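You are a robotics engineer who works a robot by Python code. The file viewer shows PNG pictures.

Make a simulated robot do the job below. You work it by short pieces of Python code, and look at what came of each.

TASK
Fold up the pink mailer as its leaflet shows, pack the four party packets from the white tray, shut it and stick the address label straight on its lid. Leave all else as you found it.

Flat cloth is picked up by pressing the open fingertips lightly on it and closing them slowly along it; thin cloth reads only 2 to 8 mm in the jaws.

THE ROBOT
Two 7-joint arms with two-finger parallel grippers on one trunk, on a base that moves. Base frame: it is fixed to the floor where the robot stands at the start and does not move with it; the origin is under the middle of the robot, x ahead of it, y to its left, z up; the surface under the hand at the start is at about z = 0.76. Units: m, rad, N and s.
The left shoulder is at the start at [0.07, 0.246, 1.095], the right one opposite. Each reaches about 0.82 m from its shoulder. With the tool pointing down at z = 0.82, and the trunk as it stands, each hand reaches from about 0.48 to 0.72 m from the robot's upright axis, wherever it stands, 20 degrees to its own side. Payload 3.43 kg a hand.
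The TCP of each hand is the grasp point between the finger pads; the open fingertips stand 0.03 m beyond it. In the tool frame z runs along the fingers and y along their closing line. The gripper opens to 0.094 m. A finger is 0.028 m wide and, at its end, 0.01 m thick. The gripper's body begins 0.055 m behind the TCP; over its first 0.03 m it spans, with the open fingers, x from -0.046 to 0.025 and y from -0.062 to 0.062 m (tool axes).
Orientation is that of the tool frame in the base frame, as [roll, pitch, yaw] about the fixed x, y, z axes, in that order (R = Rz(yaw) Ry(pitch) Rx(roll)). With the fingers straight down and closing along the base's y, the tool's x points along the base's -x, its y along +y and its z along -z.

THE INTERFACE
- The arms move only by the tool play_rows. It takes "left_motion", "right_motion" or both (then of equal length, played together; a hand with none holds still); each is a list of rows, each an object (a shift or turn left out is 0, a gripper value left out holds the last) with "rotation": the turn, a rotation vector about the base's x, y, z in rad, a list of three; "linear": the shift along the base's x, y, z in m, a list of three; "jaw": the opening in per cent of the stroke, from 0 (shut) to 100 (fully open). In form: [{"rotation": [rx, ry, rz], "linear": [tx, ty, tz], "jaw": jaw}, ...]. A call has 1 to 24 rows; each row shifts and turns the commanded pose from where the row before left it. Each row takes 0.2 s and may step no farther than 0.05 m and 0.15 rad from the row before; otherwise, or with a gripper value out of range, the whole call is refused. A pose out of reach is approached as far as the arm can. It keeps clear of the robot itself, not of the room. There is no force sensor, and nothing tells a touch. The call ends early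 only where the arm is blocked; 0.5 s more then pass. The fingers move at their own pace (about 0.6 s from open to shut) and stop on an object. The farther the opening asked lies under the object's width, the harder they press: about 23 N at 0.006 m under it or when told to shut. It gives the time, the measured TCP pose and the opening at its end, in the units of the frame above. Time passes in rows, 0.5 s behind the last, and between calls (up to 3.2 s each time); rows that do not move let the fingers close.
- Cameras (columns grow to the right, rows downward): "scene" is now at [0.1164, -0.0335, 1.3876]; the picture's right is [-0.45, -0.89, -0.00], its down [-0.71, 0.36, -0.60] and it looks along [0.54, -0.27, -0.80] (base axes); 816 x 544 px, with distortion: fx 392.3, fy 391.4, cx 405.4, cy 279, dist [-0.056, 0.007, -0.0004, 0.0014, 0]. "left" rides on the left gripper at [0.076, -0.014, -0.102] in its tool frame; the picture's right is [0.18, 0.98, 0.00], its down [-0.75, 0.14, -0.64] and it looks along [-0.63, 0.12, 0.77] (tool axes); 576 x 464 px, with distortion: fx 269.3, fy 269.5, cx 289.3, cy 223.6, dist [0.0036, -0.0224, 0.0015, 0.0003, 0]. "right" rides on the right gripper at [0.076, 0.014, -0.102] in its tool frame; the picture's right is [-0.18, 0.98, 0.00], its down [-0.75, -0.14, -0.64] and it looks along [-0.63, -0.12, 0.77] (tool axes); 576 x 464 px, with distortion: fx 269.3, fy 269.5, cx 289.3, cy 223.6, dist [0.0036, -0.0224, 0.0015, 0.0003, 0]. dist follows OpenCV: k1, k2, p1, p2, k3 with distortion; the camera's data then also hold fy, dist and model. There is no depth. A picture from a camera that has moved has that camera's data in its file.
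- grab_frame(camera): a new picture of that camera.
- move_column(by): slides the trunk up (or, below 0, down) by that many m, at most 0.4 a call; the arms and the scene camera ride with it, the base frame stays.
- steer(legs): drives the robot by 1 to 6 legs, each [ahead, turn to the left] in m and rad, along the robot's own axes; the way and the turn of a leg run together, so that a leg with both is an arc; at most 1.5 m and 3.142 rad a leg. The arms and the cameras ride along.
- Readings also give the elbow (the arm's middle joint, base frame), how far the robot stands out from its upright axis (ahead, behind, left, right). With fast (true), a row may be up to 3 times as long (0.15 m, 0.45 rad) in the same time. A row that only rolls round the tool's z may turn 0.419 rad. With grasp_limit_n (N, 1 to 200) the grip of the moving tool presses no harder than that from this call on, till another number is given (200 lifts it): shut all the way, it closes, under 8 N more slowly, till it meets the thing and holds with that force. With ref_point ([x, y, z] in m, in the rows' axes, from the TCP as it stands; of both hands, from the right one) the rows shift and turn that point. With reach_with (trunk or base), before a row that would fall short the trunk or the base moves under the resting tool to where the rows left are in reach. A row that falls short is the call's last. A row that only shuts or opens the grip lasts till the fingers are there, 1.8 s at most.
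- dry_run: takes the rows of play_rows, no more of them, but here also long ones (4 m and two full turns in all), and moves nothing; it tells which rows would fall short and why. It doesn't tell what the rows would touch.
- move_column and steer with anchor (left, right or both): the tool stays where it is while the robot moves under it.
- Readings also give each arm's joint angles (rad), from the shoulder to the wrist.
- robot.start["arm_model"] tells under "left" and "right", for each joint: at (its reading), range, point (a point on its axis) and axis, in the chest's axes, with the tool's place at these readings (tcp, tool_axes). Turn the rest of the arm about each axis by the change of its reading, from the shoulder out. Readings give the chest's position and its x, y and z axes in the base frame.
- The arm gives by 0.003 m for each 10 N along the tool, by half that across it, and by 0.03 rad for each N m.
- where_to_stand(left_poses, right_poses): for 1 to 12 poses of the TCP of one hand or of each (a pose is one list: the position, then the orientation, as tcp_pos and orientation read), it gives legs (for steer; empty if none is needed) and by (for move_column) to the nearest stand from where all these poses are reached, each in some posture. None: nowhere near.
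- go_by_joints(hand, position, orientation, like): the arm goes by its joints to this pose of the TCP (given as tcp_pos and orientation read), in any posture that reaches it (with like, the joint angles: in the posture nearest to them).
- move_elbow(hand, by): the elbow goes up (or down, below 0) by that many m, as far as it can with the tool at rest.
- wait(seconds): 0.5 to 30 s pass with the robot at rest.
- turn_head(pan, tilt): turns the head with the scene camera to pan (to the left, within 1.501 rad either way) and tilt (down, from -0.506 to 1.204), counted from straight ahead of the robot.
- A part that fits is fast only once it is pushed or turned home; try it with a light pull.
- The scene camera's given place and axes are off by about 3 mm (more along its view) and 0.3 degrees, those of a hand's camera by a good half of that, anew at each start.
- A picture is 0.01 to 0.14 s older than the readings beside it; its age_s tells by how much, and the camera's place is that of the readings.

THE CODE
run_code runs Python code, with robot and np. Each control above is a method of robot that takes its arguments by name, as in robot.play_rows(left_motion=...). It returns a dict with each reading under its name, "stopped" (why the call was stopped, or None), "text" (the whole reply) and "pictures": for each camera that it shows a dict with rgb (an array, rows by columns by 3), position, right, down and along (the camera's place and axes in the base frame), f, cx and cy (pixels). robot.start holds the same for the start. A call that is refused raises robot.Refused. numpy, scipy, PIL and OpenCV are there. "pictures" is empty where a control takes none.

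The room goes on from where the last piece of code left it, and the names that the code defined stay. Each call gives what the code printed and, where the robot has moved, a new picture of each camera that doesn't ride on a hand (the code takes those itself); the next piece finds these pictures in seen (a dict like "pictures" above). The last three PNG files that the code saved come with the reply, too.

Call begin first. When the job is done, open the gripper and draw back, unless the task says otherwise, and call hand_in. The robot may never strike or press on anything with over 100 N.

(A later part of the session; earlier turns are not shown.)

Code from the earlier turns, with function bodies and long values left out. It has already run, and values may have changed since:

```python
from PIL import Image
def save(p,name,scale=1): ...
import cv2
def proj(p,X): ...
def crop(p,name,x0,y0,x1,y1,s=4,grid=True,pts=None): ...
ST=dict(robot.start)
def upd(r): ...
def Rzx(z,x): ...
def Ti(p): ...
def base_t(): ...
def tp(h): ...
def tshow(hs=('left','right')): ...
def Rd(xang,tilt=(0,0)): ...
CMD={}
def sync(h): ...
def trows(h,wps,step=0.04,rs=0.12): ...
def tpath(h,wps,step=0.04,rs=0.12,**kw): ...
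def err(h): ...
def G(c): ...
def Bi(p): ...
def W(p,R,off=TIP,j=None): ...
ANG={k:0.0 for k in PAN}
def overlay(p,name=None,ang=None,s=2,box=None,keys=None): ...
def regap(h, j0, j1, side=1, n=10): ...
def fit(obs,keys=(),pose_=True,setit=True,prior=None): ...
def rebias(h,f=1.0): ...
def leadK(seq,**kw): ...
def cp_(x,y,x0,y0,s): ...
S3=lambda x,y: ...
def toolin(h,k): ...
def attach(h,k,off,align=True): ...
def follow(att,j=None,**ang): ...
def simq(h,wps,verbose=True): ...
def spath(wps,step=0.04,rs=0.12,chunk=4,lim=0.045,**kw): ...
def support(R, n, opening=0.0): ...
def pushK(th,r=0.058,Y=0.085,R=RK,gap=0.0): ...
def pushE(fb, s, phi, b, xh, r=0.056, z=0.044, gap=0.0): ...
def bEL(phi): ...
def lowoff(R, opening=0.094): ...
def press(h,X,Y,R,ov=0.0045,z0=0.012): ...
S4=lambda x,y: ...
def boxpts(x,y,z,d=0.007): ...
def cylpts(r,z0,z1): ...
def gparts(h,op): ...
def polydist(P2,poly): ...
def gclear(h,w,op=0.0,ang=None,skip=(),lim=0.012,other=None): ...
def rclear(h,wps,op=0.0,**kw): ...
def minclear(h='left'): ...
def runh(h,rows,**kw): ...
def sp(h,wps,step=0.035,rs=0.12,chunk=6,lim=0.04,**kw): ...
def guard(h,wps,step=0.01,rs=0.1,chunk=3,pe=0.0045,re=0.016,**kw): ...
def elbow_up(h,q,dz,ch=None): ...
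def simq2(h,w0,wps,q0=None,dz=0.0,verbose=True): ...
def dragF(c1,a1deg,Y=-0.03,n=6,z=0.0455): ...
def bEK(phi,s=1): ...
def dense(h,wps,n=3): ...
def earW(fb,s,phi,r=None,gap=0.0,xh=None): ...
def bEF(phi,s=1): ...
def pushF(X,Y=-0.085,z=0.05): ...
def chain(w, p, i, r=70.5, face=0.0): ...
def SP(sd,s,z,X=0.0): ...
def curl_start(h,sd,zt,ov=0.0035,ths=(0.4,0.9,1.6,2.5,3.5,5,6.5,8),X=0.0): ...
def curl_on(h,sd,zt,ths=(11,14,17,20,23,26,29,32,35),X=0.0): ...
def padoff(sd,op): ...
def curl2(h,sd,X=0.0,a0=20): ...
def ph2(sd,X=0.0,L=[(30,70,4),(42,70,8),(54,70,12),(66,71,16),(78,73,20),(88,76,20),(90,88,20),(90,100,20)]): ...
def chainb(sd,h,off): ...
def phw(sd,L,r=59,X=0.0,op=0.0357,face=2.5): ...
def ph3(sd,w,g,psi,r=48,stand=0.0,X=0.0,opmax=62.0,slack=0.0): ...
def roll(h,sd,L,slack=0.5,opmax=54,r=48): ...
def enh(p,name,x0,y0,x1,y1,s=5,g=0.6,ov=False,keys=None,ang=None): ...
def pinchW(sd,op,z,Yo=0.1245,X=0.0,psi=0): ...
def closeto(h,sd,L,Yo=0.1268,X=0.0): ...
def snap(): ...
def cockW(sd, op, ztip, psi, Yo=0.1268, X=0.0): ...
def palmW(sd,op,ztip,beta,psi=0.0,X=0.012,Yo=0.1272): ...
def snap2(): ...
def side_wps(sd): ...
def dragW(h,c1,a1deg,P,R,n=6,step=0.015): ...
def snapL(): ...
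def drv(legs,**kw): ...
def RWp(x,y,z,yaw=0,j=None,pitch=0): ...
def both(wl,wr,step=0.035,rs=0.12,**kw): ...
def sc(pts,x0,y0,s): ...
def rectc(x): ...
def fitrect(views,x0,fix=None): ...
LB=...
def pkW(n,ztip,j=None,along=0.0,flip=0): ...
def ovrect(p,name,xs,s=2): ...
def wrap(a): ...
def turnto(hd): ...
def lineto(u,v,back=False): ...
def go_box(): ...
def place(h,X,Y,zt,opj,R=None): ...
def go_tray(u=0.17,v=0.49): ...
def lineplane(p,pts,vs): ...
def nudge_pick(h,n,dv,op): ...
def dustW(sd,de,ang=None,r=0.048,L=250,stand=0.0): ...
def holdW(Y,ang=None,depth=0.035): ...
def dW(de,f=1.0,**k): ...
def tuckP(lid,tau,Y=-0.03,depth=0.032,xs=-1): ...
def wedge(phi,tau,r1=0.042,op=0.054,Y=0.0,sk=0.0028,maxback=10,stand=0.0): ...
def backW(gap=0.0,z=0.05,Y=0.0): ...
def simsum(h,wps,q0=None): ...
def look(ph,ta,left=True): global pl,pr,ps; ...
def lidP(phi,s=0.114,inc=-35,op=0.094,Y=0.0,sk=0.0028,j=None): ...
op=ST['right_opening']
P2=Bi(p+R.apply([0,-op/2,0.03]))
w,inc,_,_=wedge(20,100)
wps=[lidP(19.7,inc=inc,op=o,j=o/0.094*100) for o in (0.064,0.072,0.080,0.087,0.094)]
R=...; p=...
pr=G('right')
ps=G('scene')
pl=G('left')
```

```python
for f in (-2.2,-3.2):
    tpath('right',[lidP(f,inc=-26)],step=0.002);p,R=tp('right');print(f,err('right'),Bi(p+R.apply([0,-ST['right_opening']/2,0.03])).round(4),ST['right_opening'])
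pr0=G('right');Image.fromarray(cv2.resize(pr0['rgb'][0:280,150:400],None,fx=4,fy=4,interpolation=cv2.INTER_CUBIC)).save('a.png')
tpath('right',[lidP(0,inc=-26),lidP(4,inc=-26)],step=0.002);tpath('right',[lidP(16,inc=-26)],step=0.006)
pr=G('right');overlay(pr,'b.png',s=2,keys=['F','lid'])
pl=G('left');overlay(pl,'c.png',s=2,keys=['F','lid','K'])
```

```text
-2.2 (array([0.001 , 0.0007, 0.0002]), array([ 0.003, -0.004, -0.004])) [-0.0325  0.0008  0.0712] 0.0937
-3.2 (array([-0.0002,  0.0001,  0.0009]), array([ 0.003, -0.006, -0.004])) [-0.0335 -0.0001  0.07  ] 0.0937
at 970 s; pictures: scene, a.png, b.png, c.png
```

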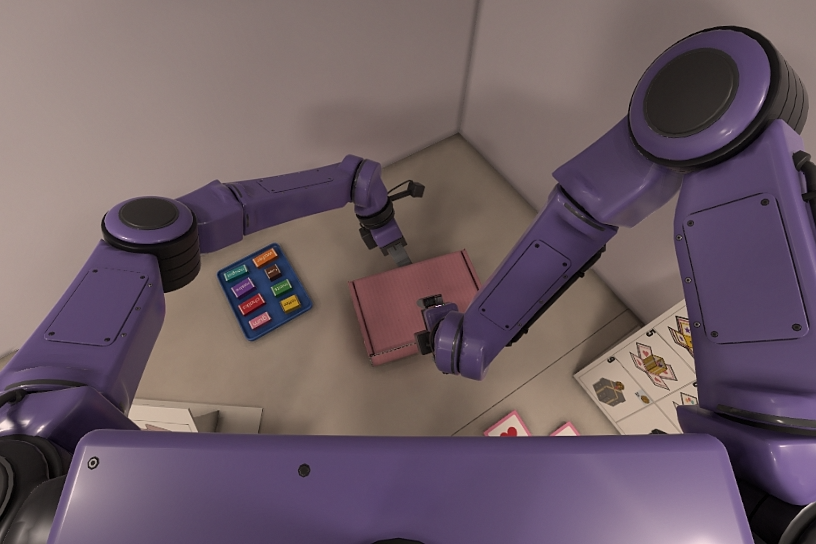

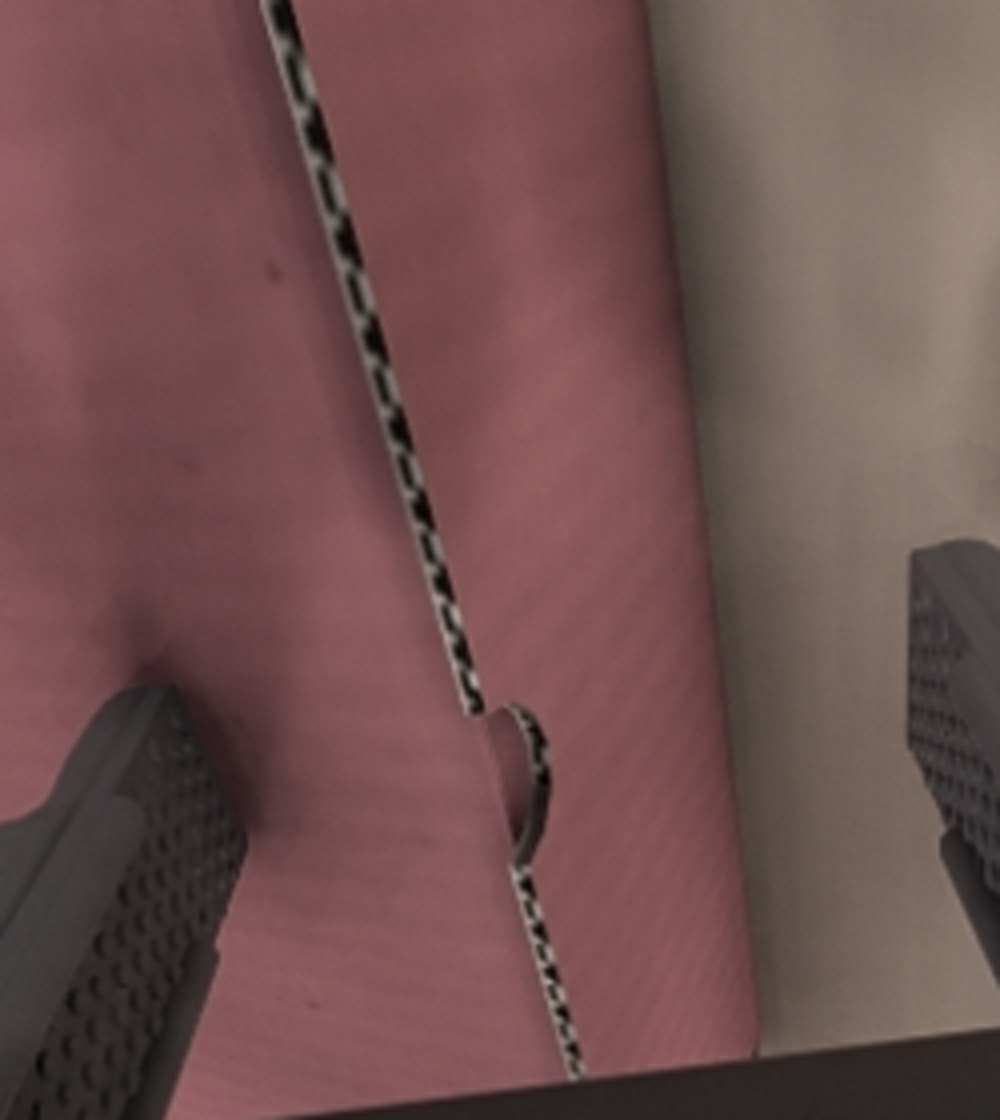

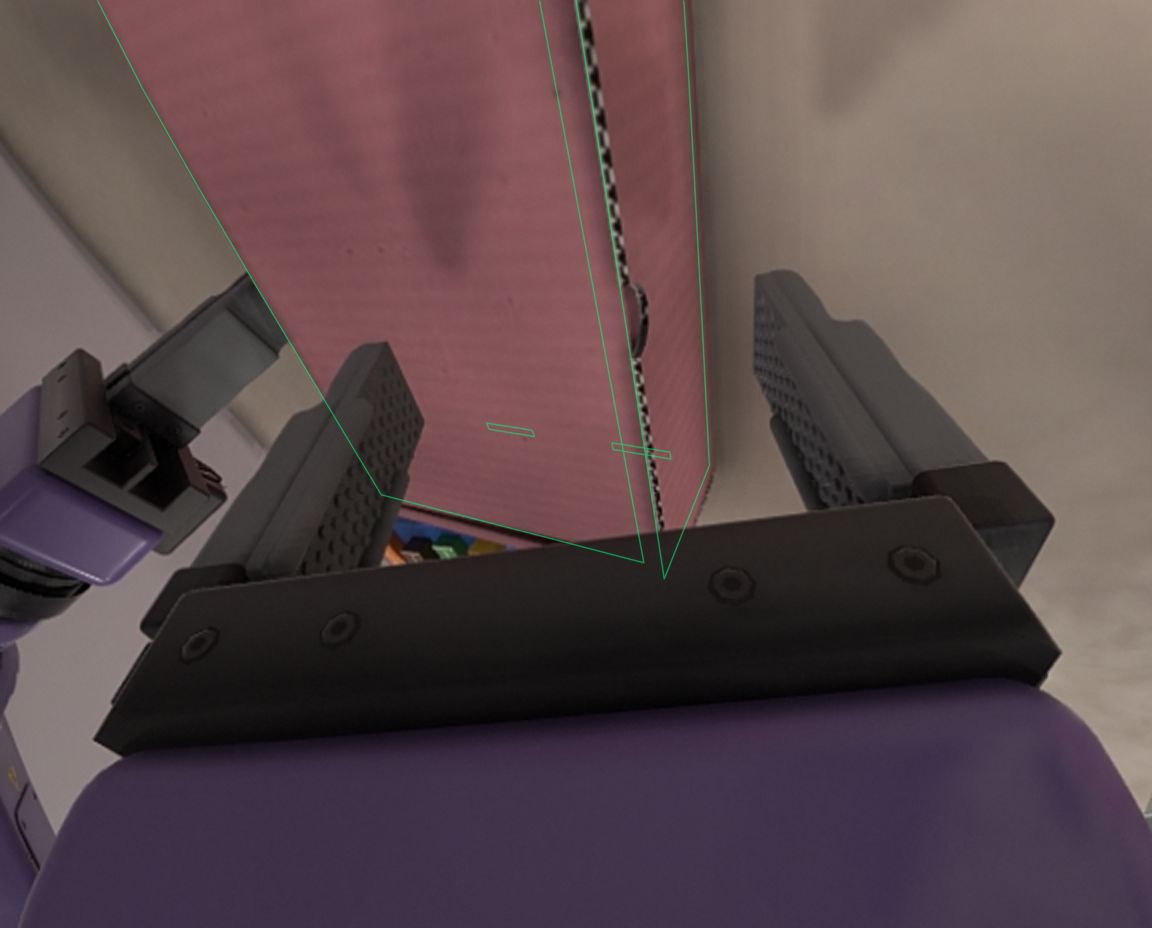

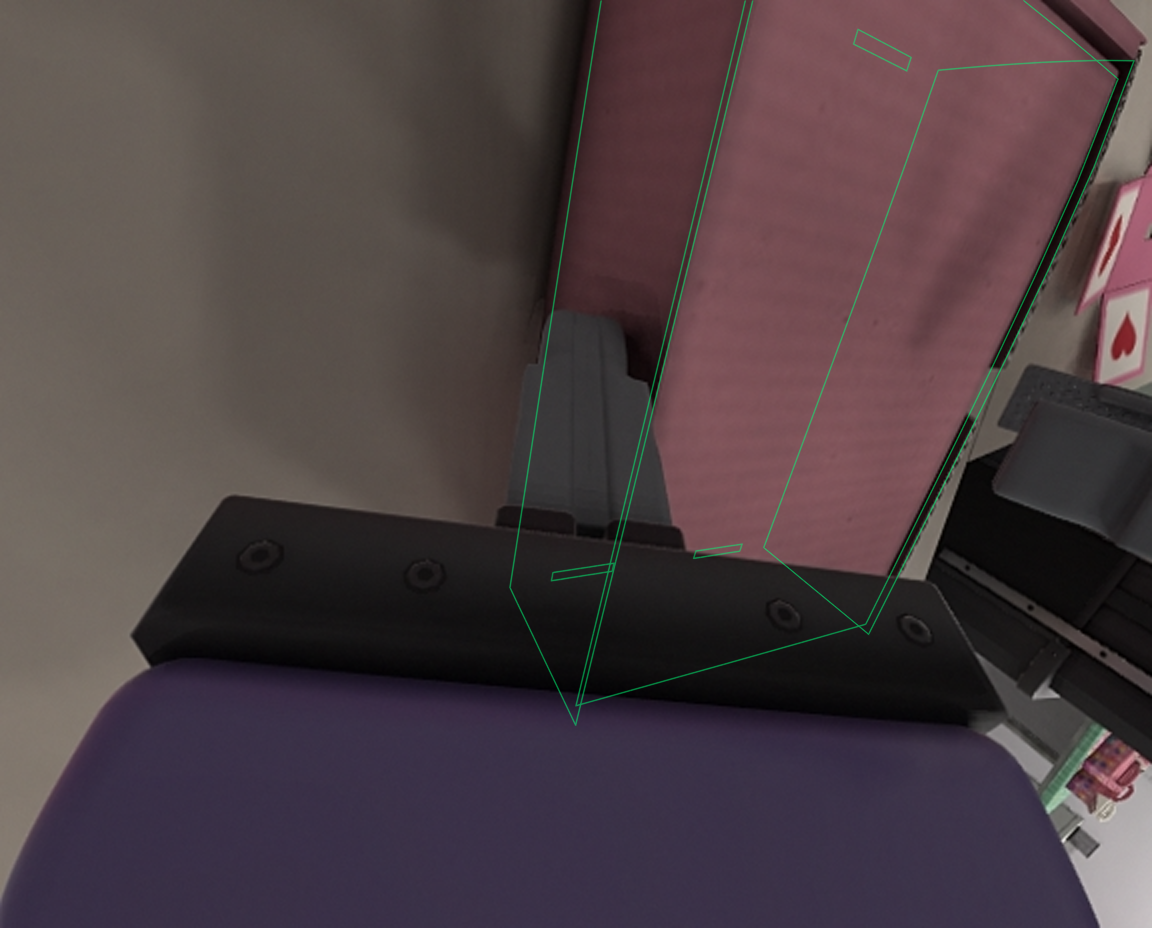

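```python
tpath('left',[backW(0.02,z=0.055),backW(0.03,z=0.12),W([0.13,0.1,0.16],Rd(-90)),W([0.10,0.2,0.17],Rd(-120)),W([0.06,0.21,0.17],Rd(180))])
tpath('right',[W([-0.05,0,0.17],Rd(-90),j=100),W([0.0,-0.03,0.22],Rd(-130),j=100),W([0.07,0.0,0.23],Rd(180),j=100)])
upd(robot.wait(seconds=5));tshow()
pr=G('right');overlay(pr,'b.png',s=2,keys=['F','lid','K','pL','pR'])
pl=G('left');overlay(pl,'c.png',s=2,keys=['F','lid','K','pL','pR'])
Image.fromarray(cv2.resize(pr['rgb'],None,fx=2,fy=2,interpolation=cv2.INTER_CUBIC)).save('a.png')
```

```text
left tcp [ 0.7274 -0.4224  0.963 ] x [-0.97  0.26  0.  ] z [-0. -0. -1.] open 0.0001 q [1.99, 0.85, 0.83, 2.13, 1.24, 1.27, -2.02] elb [ 0.75 -0.13  1.31]
right tcp [ 0.6832 -0.6293  1.0233] x [-0.97  0.26 -0.  ] z [ 0.  0. -1.] open 0.0936 q [2.33, -0.15, 0.56, 1.6, -0.17, -0.95, 0.74] elb [ 0.42 -0.68  1.42]
at 984 s; pictures: scene, b.png, c.png, a.png
```

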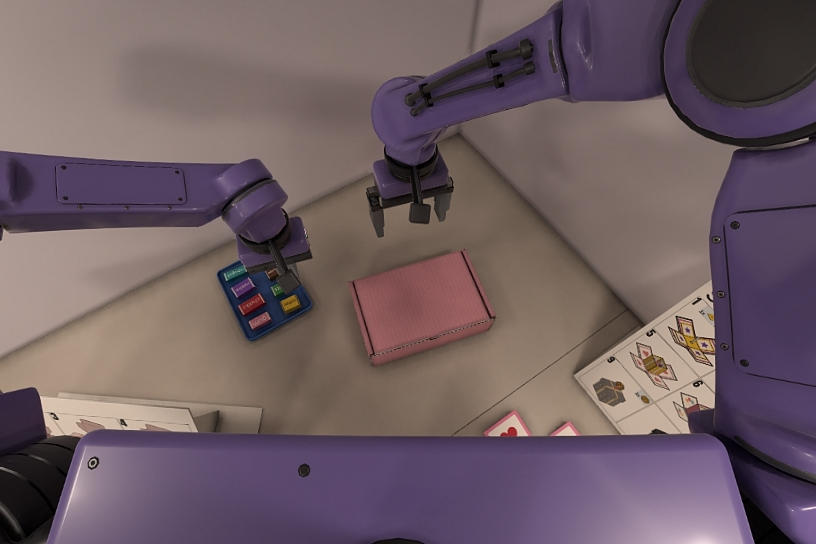

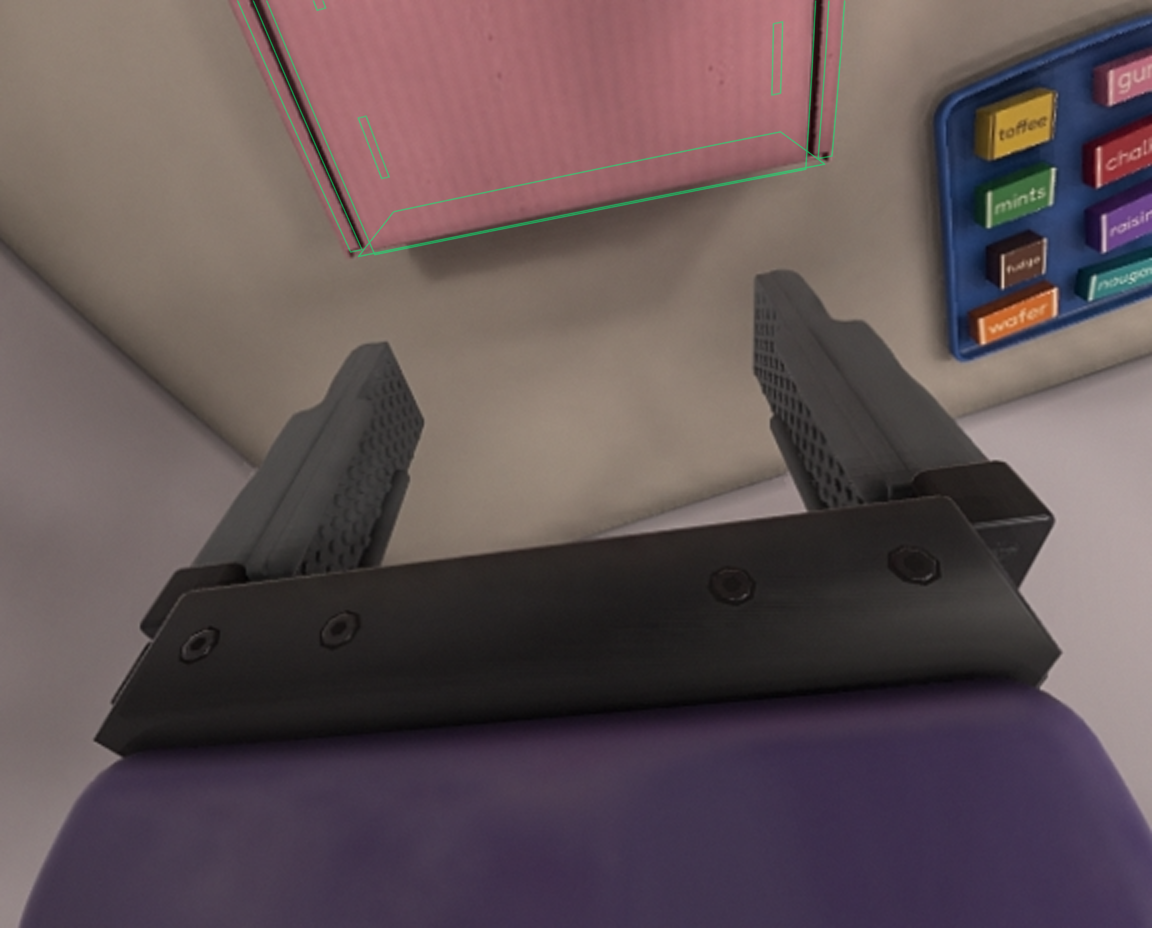

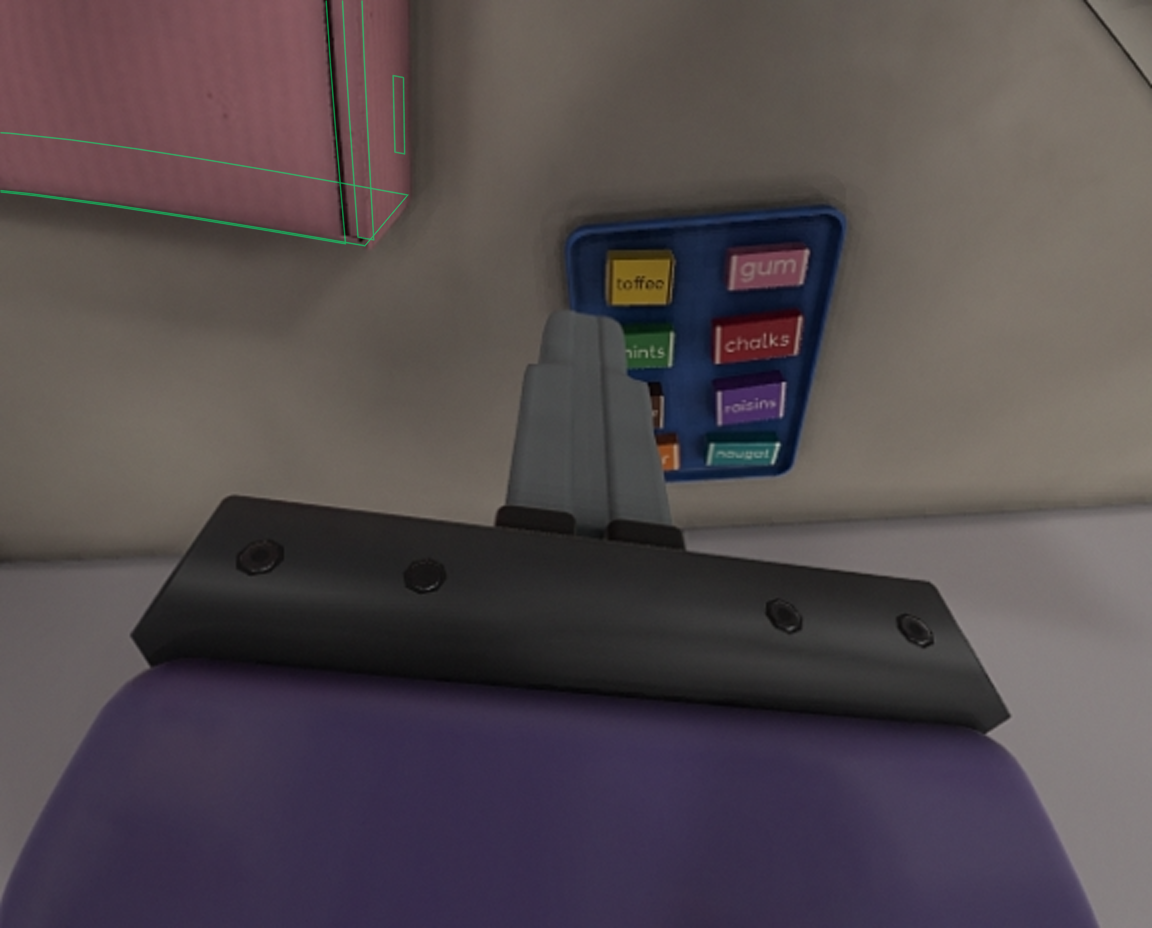

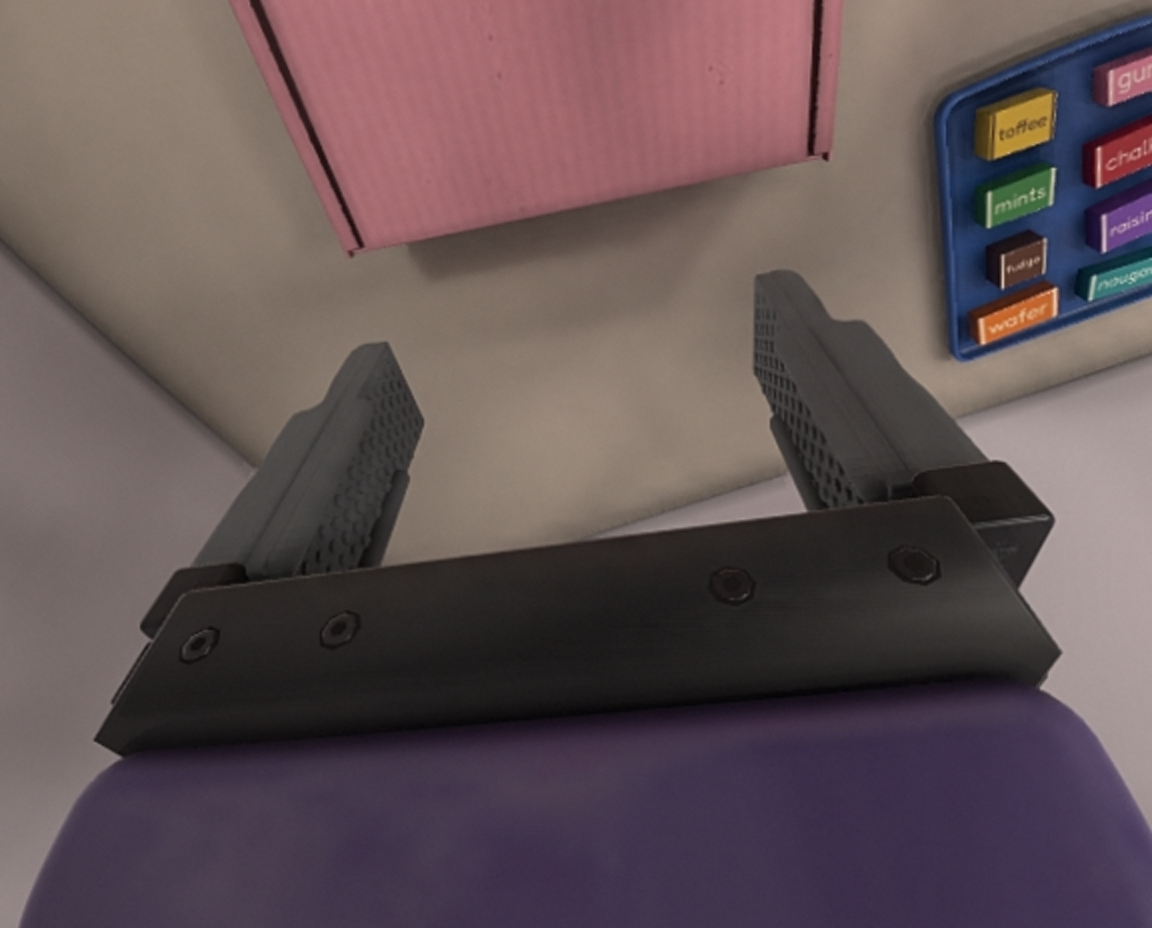

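```python
tpath('right',[W([-0.03,0.0,0.22],Rd(180),j=100)])
vb1=G('right');overlay(vb1,'b.png',s=2,keys=['F','lid','K','pL','pR'])
print(LB)
import glob;print(sorted(glob.glob('*.png')))
```

```text
[ 0.5852  0.279  -0.0911  0.1147  0.0767  0.8349]
['a.png', 'b.png', 'c.png', 'l.png', 'l0.png', 'l1.png', 'left.png', 'r.png', 'r0.png', 'r1.png', 'right.png', 's.png']
at 985 s; pictures: scene, b.png
```

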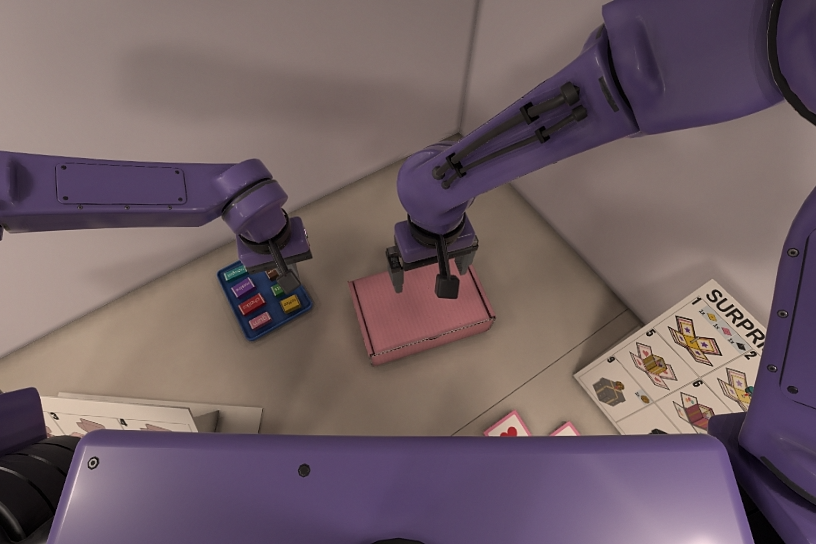

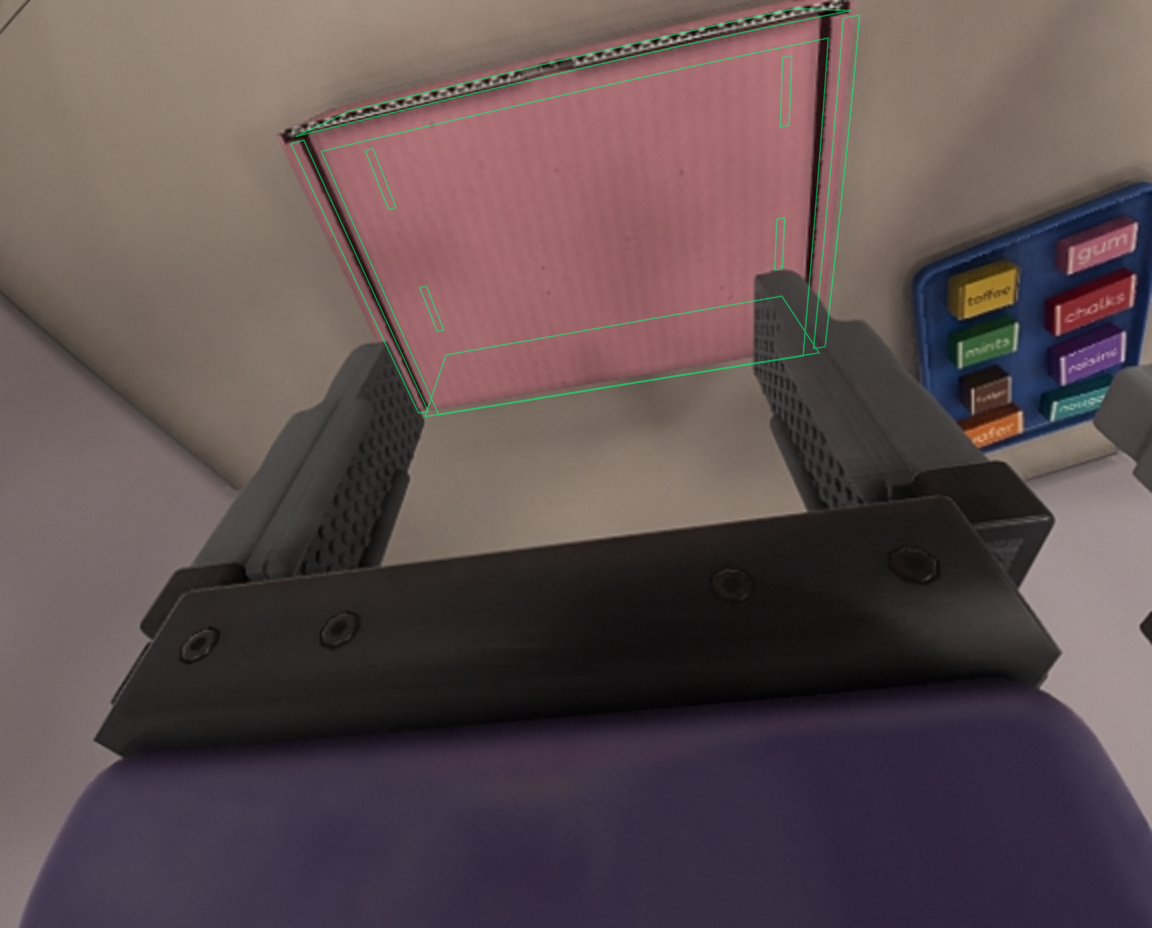

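```python
wl=[RWp(0.42,0.12,0.98),RWp(0.36,0,0.95)];wr=[RWp(0.40,-0.21,0.99),RWp(0.40,-0.21,0.96)]
print([ (w[0].round(3),Bi(w[0]).round(3)) for w in wl+wr],simsum('left',wl),simsum('right',wr))
both(None,wr);both(wl,None);tshow()
go_tray(0.03,0.49);print(base_t());tshow()
upd(robot.turn_head(pan=-0.35,tilt=0.8))
ps=G('scene');save(ps,'a.png',2)
```

```text
[(array([ 0.695, -0.486,  0.98 ]), array([0.046, 0.141, 0.217])), (array([ 0.58 , -0.554,  0.95 ]), array([-0.048,  0.045,  0.187])), (array([ 0.5  , -0.752,  0.99 ]), array([-0.075, -0.167,  0.227])), (array([ 0.5  , -0.752,  0.96 ]), array([-0.075, -0.167,  0.197]))] {'e': np.float64(0.0), 'cl': 0.171, 'qmin': [1.81, 0.26, 0.94, 1.98, 1.27, 1.26, -2.21], 'qmax': [1.96, 0.63, 1.06, 2.05, 1.33, 1.28, -1.84]} {'e': np.float64(0.0), 'cl': 0.164, 'qmin': [2.48, 0.1, 0.15, 2.18, -0.4, -0.5, 0.64], 'qmax': [2.58, 0.13, 0.16, 2.21, -0.36, -0.41, 0.64]}
left tcp [ 0.579  -0.5582  0.9506] x [-0.84  0.54 -0.  ] z [ 0.    0.01 -1.  ] open 0.0001 q [1.81, 0.24, 1.06, 1.97, 1.28, 1.27, -1.85] elb [ 0.73 -0.31  1.3 ]
right tcp [ 0.5005 -0.752   0.9611] x [-0.84  0.54 -0.  ] z [ 0. -0. -1.] open 0.0936 q [2.49, 0.1, 0.15, 2.18, -0.4, -0.41, 0.65] elb [ 0.36 -0.73  1.46]
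base (table frame) [ -0.017  -0.165 -33.316]
base (table frame) [-0.017 -0.164 85.917]
base (table frame) [ 0.035  0.493 84.828]
base (table frame) [0.038 0.485 1.806]
(np.float64(0.03780799352726021), np.float64(0.4848370505906522), np.float64(1.806308696373325))
left tcp [0.4111 0.7043 0.9596] x [-1.   -0.03  0.  ] z [-0. -0. -1.] open 0.0001 q [2.08, 0.9, 0.71, 2.23, 1.23, 1.22, -2.28] elb [0.27 0.96 1.32]
right tcp [0.444  0.3024 0.9571] x [-1.   -0.03  0.  ] z [-0. -0. -1.] open 0.0936 q [2.47, 0.07, 0.18, 2.16, -0.38, -0.41, 0.66] elb [0.32 0.24 1.45]
at 1007 s; pictures: scene, a.png
```

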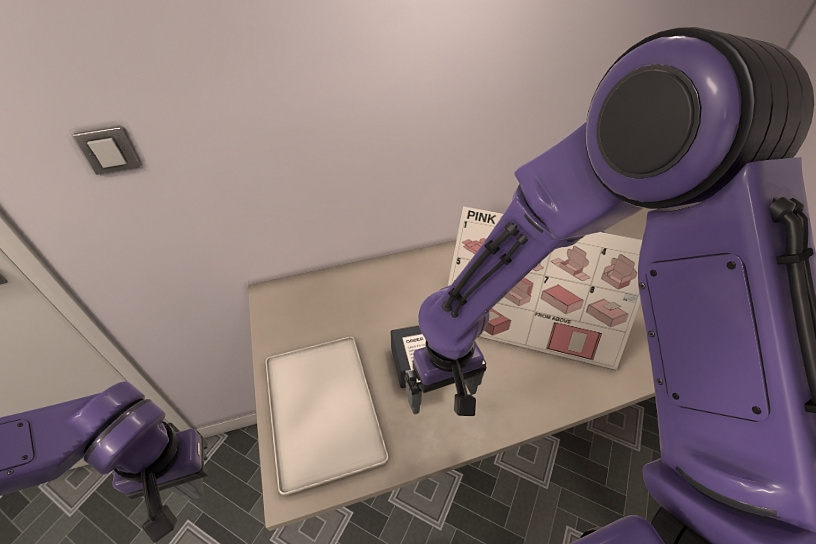

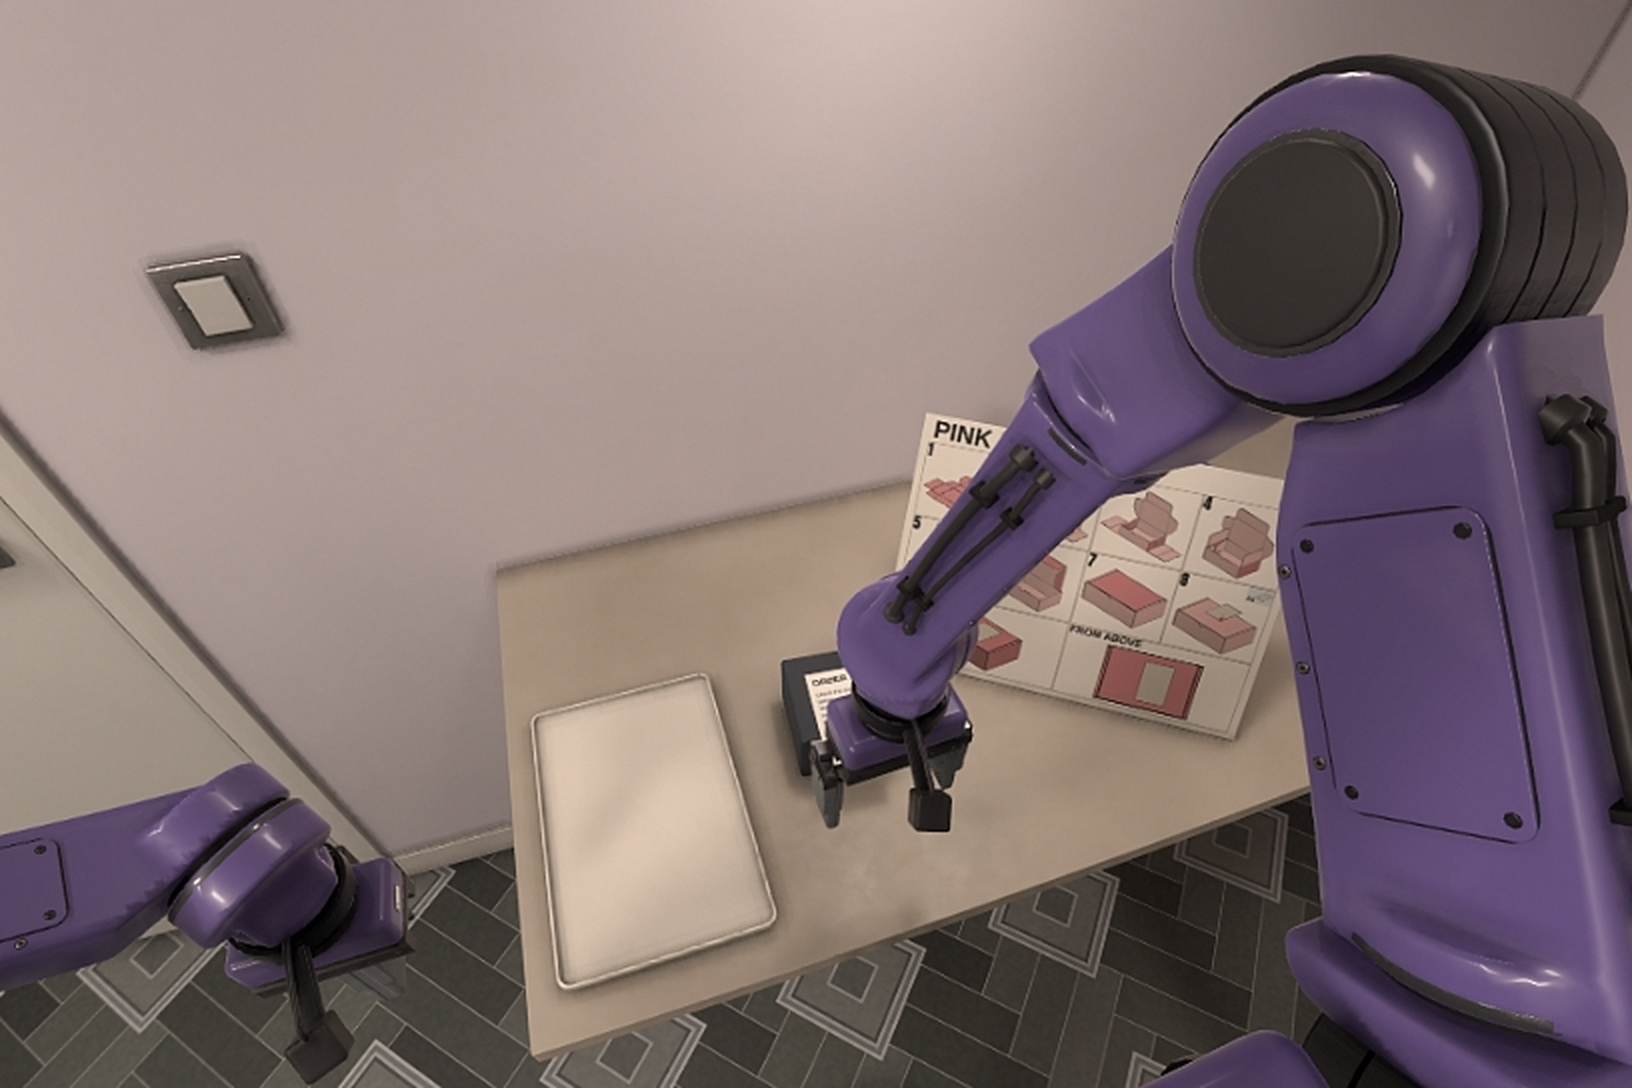

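```python
def Rlab(az,pitch,xs=-1):
    a=np.radians(az);p=np.radians(pitch)
    return Rzx([np.cos(a)*np.cos(p),np.sin(a)*np.cos(p),-np.sin(p)],[-xs*np.sin(a),xs*np.cos(a),0])
az=np.degrees(LB[2]);eL=np.array([np.cos(LB[2]),np.sin(LB[2]),0]);E0=np.array([LB[0],LB[1],LB[5]])-eL*LB[3]/2;print(E0)
wps=[(np.array([0.44,0.30,0.94]),Rd(-95),60),(np.array([0.44,0.295,0.91]),Rlab(az,50),60),(E0-0.09*eL+[0,0,0.035],Rlab(az,15),60)]
simq('right',wps);simq('right',wps+[(E0-0.06*eL,Rlab(az,0)),(E0-0.0*eL,Rlab(az,0))],verbose=True)
print(Ti(ST['chest_position']) if 'chest_position' in ST else [k for k in ST])
```

```text
[0.528  0.2842 0.8349]
[0.44 0.3  0.94] [ 2.35  0.35  0.29  2.16 -0.97 -0.59 -0.27] e 0.0 clr 0.292 wrist [0.44, 0.3, 1.13] elb [0.33, 0.16, 1.42]
[0.44  0.295 0.91 ] [ 2.24 -0.38  0.12  2.4   0.01  0.99 -1.54] e 0.0001 clr 0.298 wrist [0.32, 0.31, 1.06] elb [0.34, 0.36, 1.39]
[0.438 0.292 0.87 ] [ 1.62 -0.38  0.02  2.12 -0.27  2.19 -2.1 ] e 0.0002 clr 0.282 wrist [0.26, 0.31, 0.92] elb [0.38, 0.36, 1.23]
[0.44 0.3  0.94] [ 2.35  0.35  0.29  2.16 -0.97 -0.59 -0.27] e 0.0 clr 0.292 wrist [0.44, 0.3, 1.13] elb [0.33, 0.16, 1.42]
[0.44  0.295 0.91 ] [ 2.24 -0.38  0.12  2.4   0.01  0.99 -1.54] e 0.0001 clr 0.298 wrist [0.32, 0.31, 1.06] elb [0.34, 0.36, 1.39]
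[0.438 0.292 0.87 ] [ 1.62 -0.38  0.02  2.12 -0.27  2.19 -2.1 ] e 0.0002 clr 0.282 wrist [0.26, 0.31, 0.92] elb [0.38, 0.36, 1.23]
[0.468 0.29  0.835] [ 1.35 -0.38 -0.11  1.76 -0.38  2.44 -2.28] e 0.0002 clr 0.244 wrist [0.28, 0.31, 0.83] elb [0.37, 0.36, 1.15]
[0.528 0.284 0.835] [ 1.4  -0.25 -0.07  1.65 -0.4   2.23 -2.25] e 0.0 clr 0.194 wrist [0.34, 0.3, 0.83] elb [0.38, 0.32, 1.17]
['stopped', 'text', 't', 'left_tcp_pos', 'left_orientation', 'left_opening', 'left_joint angles', 'left_elbow', 'right_tcp_pos', 'right_orientation', 'right_opening', 'right_joint angles', 'right_elbow', 'trunk travel left (down, up)', 'robot x, y, heading', 'stands out', 'chest position', 'chest axes', 'head pan, tilt', 'pictures', 'arm_model', 'left hand out of reach, approached as far as the arm can', "left joints allow a turn about the tool's z of", "right joints allow a turn about the tool's z of", 'stopped in row 10 (left hand)']
at 1007 s; pictures: none, as the robot has not moved
```

```python
upd(robot.move_elbow(hand='right',by=-0.08));sync('right');tshow(['right'])
tpath('right',wps);tshow(['right']);print(err('right'))
l1=G('right');save(l1,'b.png',2)
ps=G('scene');crop(ps,'a.png',340,260,520,420,s=6)
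```

```text
right tcp [0.4441 0.3038 0.9567] x [-1.   -0.03  0.  ] z [-0. -0. -1.] open 0.0936 q [2.25, 0.66, 0.51, 2.16, -1.13, -0.95, 1.4] elb [0.32 0.09 1.37]
right tcp [0.4377 0.2929 0.8701] x [-0.09 -1.   -0.  ] z [ 0.96 -0.09 -0.26] open 0.0565 q [1.35, 0.61, 0.53, 2.13, -2.72, -2.26, 1.72] elb [0.36 0.1  1.17]
(array([-0.0007,  0.0005,  0.0002]), array([0.001, 0.005, 0.   ]))
at 1014 s; pictures: scene, b.png, a.png
```

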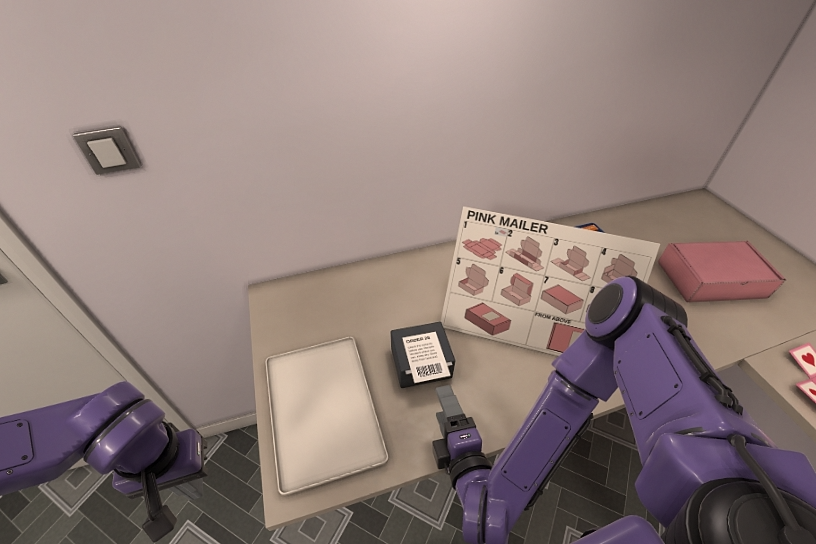

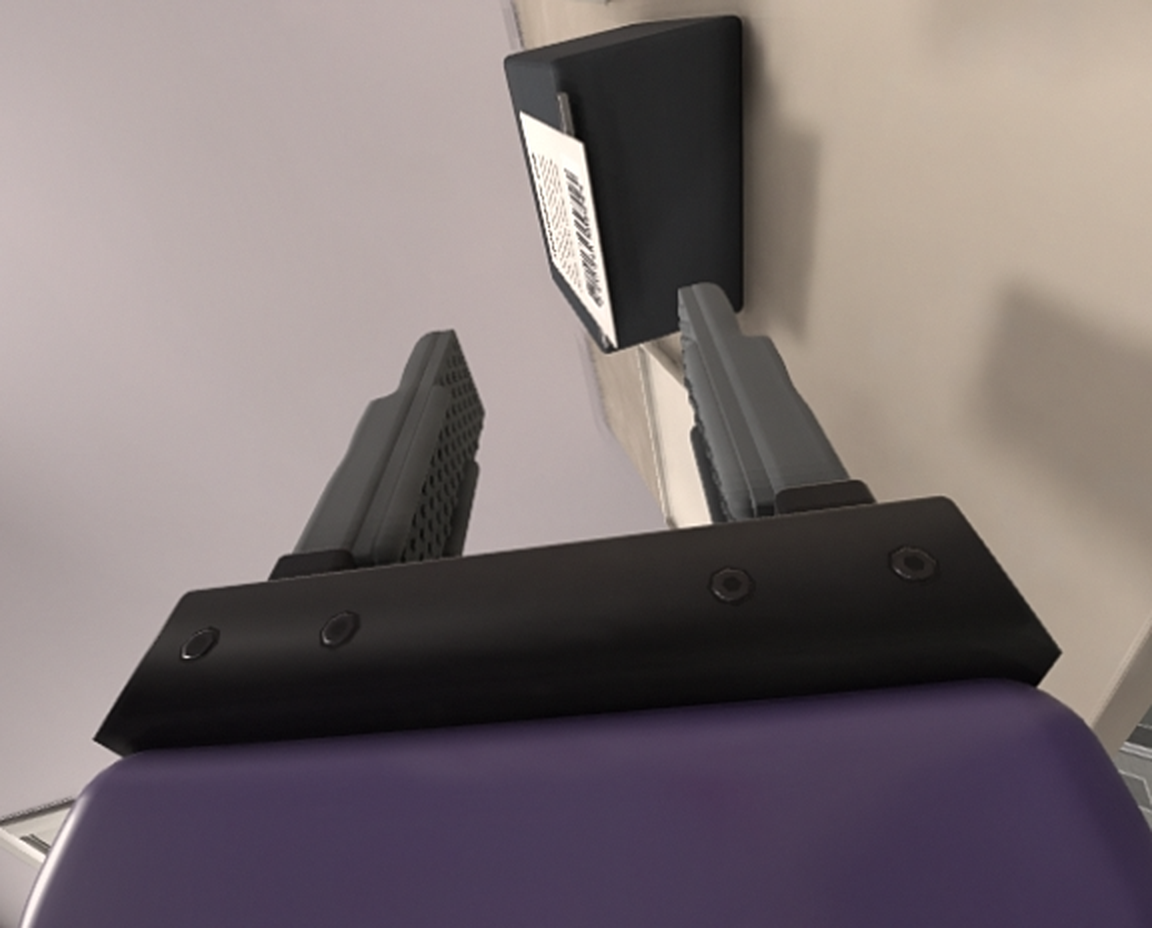

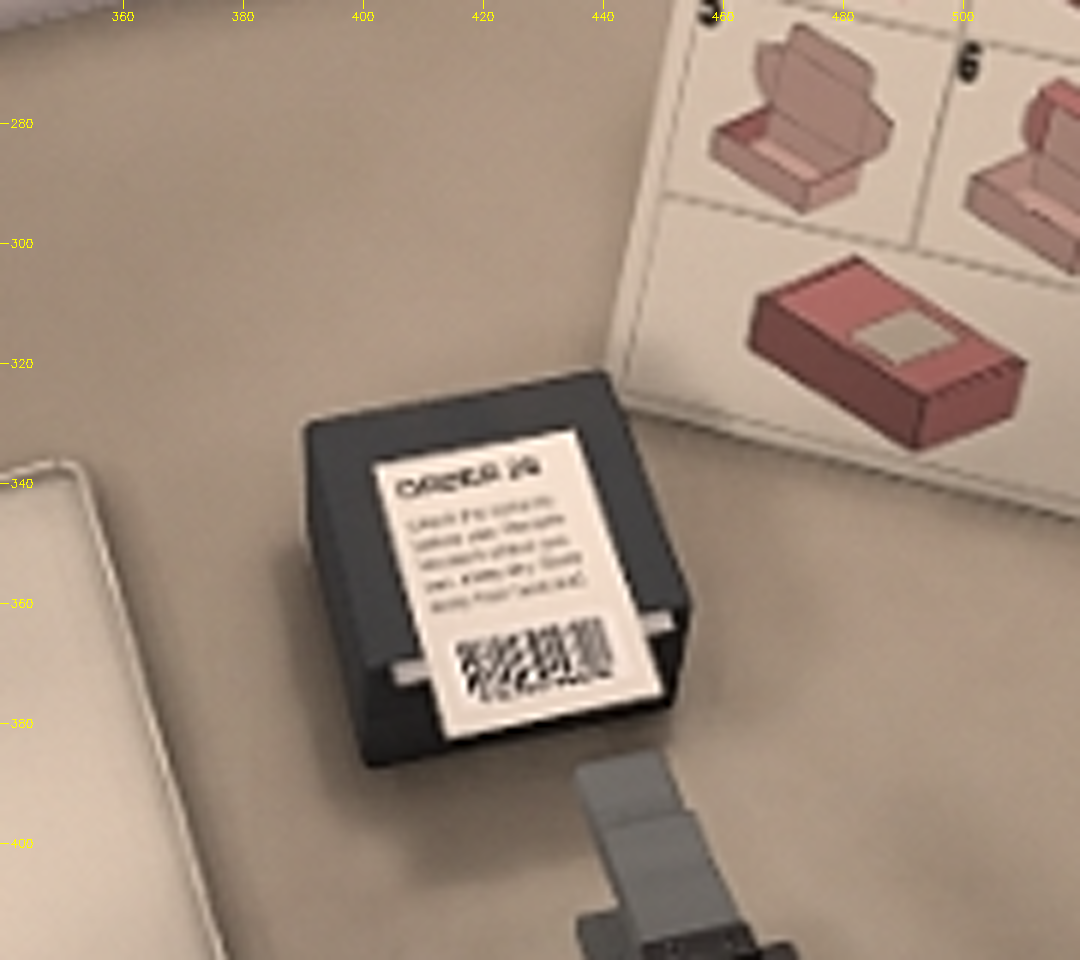

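```python
LQ=np.array([(0.708,0.2,.76),(0.464,-0.147,.76),(0.578,-0.23,1.025),(0.823,0.117,1.025)])
def leaf(p,res=0.0004,ar=(0,1),br=(0,1)):
    e1=LQ[1]-LQ[0];e2=LQ[3]-LQ[0];a=np.arange(ar[0],ar[1],res/np.linalg.norm(e1));b=np.arange(br[1],br[0],-res/np.linalg.norm(e2))
    Bb,Aa=np.meshgrid(b,a,indexing='ij');X=LQ[0]+Aa[...,None]*e1+Bb[...,None]*e2
    U=proj(p,X.reshape(-1,3)).reshape(Aa.shape+(2,)).astype(np.float32)
    return cv2.remap(p['rgb'],U[...,0],U[...,1],cv2.INTER_CUBIC)
wv=[(np.array([0.43,0.22,0.90]),Rlab(-25,30),60),(np.array([0.455,0.09,0.885]),Rlab(-60,35),60)]
simq('right',wv)
r=robot.dry_run(right_motion=trows('right',wv));print(r['text'][:500])
```

```text
[0.43 0.22 0.9 ] [ 1.57  0.87  0.56  2.33 -2.46 -2.09  1.61] e 0.0 clr 0.271 wrist [0.28, 0.29, 1.0] elb [0.32, 0.04, 1.22]
[0.455 0.09  0.885] [ 1.62  1.07  0.66  2.1  -2.1  -1.94  1.62] e 0.0 clr 0.176 wrist [0.38, 0.22, 0.99] elb [0.28, 0.01, 1.23]
every row is in reach
at 1014 s; pictures: scene
```

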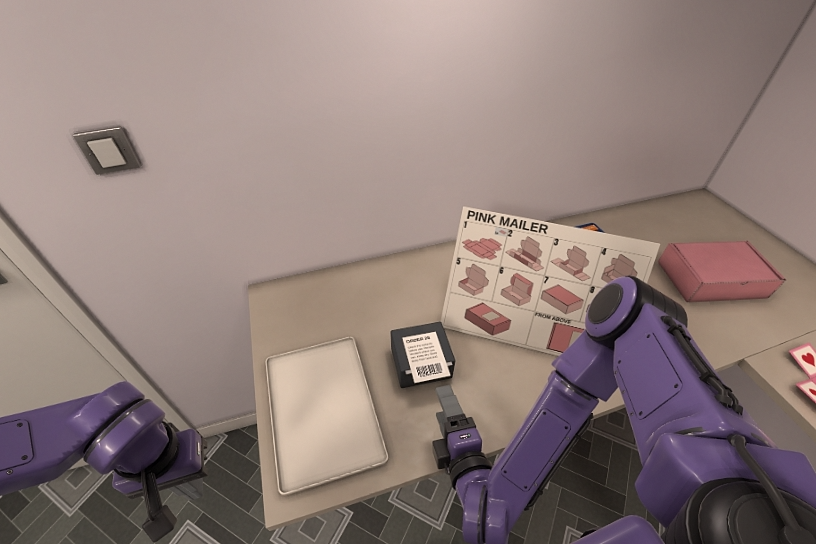

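```python
wv=[(np.array([0.43,0.22,0.90]),Rlab(-25,30),60),(np.array([0.455,0.09,0.885]),Rlab(-60,35),60),(np.array([0.475,0.045,0.87]),Rlab(-62,35),60)]
tpath('right',wv);tshow(['right'])
lf=G('right');save(lf,'b.png',2)
Image.fromarray(leaf(lf,0.0002,(0.4,1.0),(0,0.62))).save('c.png')
```

```text
right tcp [0.4759 0.0439 0.8681] x [-0.88 -0.48 -0.  ] z [ 0.39 -0.72 -0.57] open 0.0565 q [1.72, 1.05, 0.52, 1.98, -2.17, -1.73, 1.53] elb [0.28 0.01 1.24]
at 1017 s; pictures: scene, b.png, c.png
```

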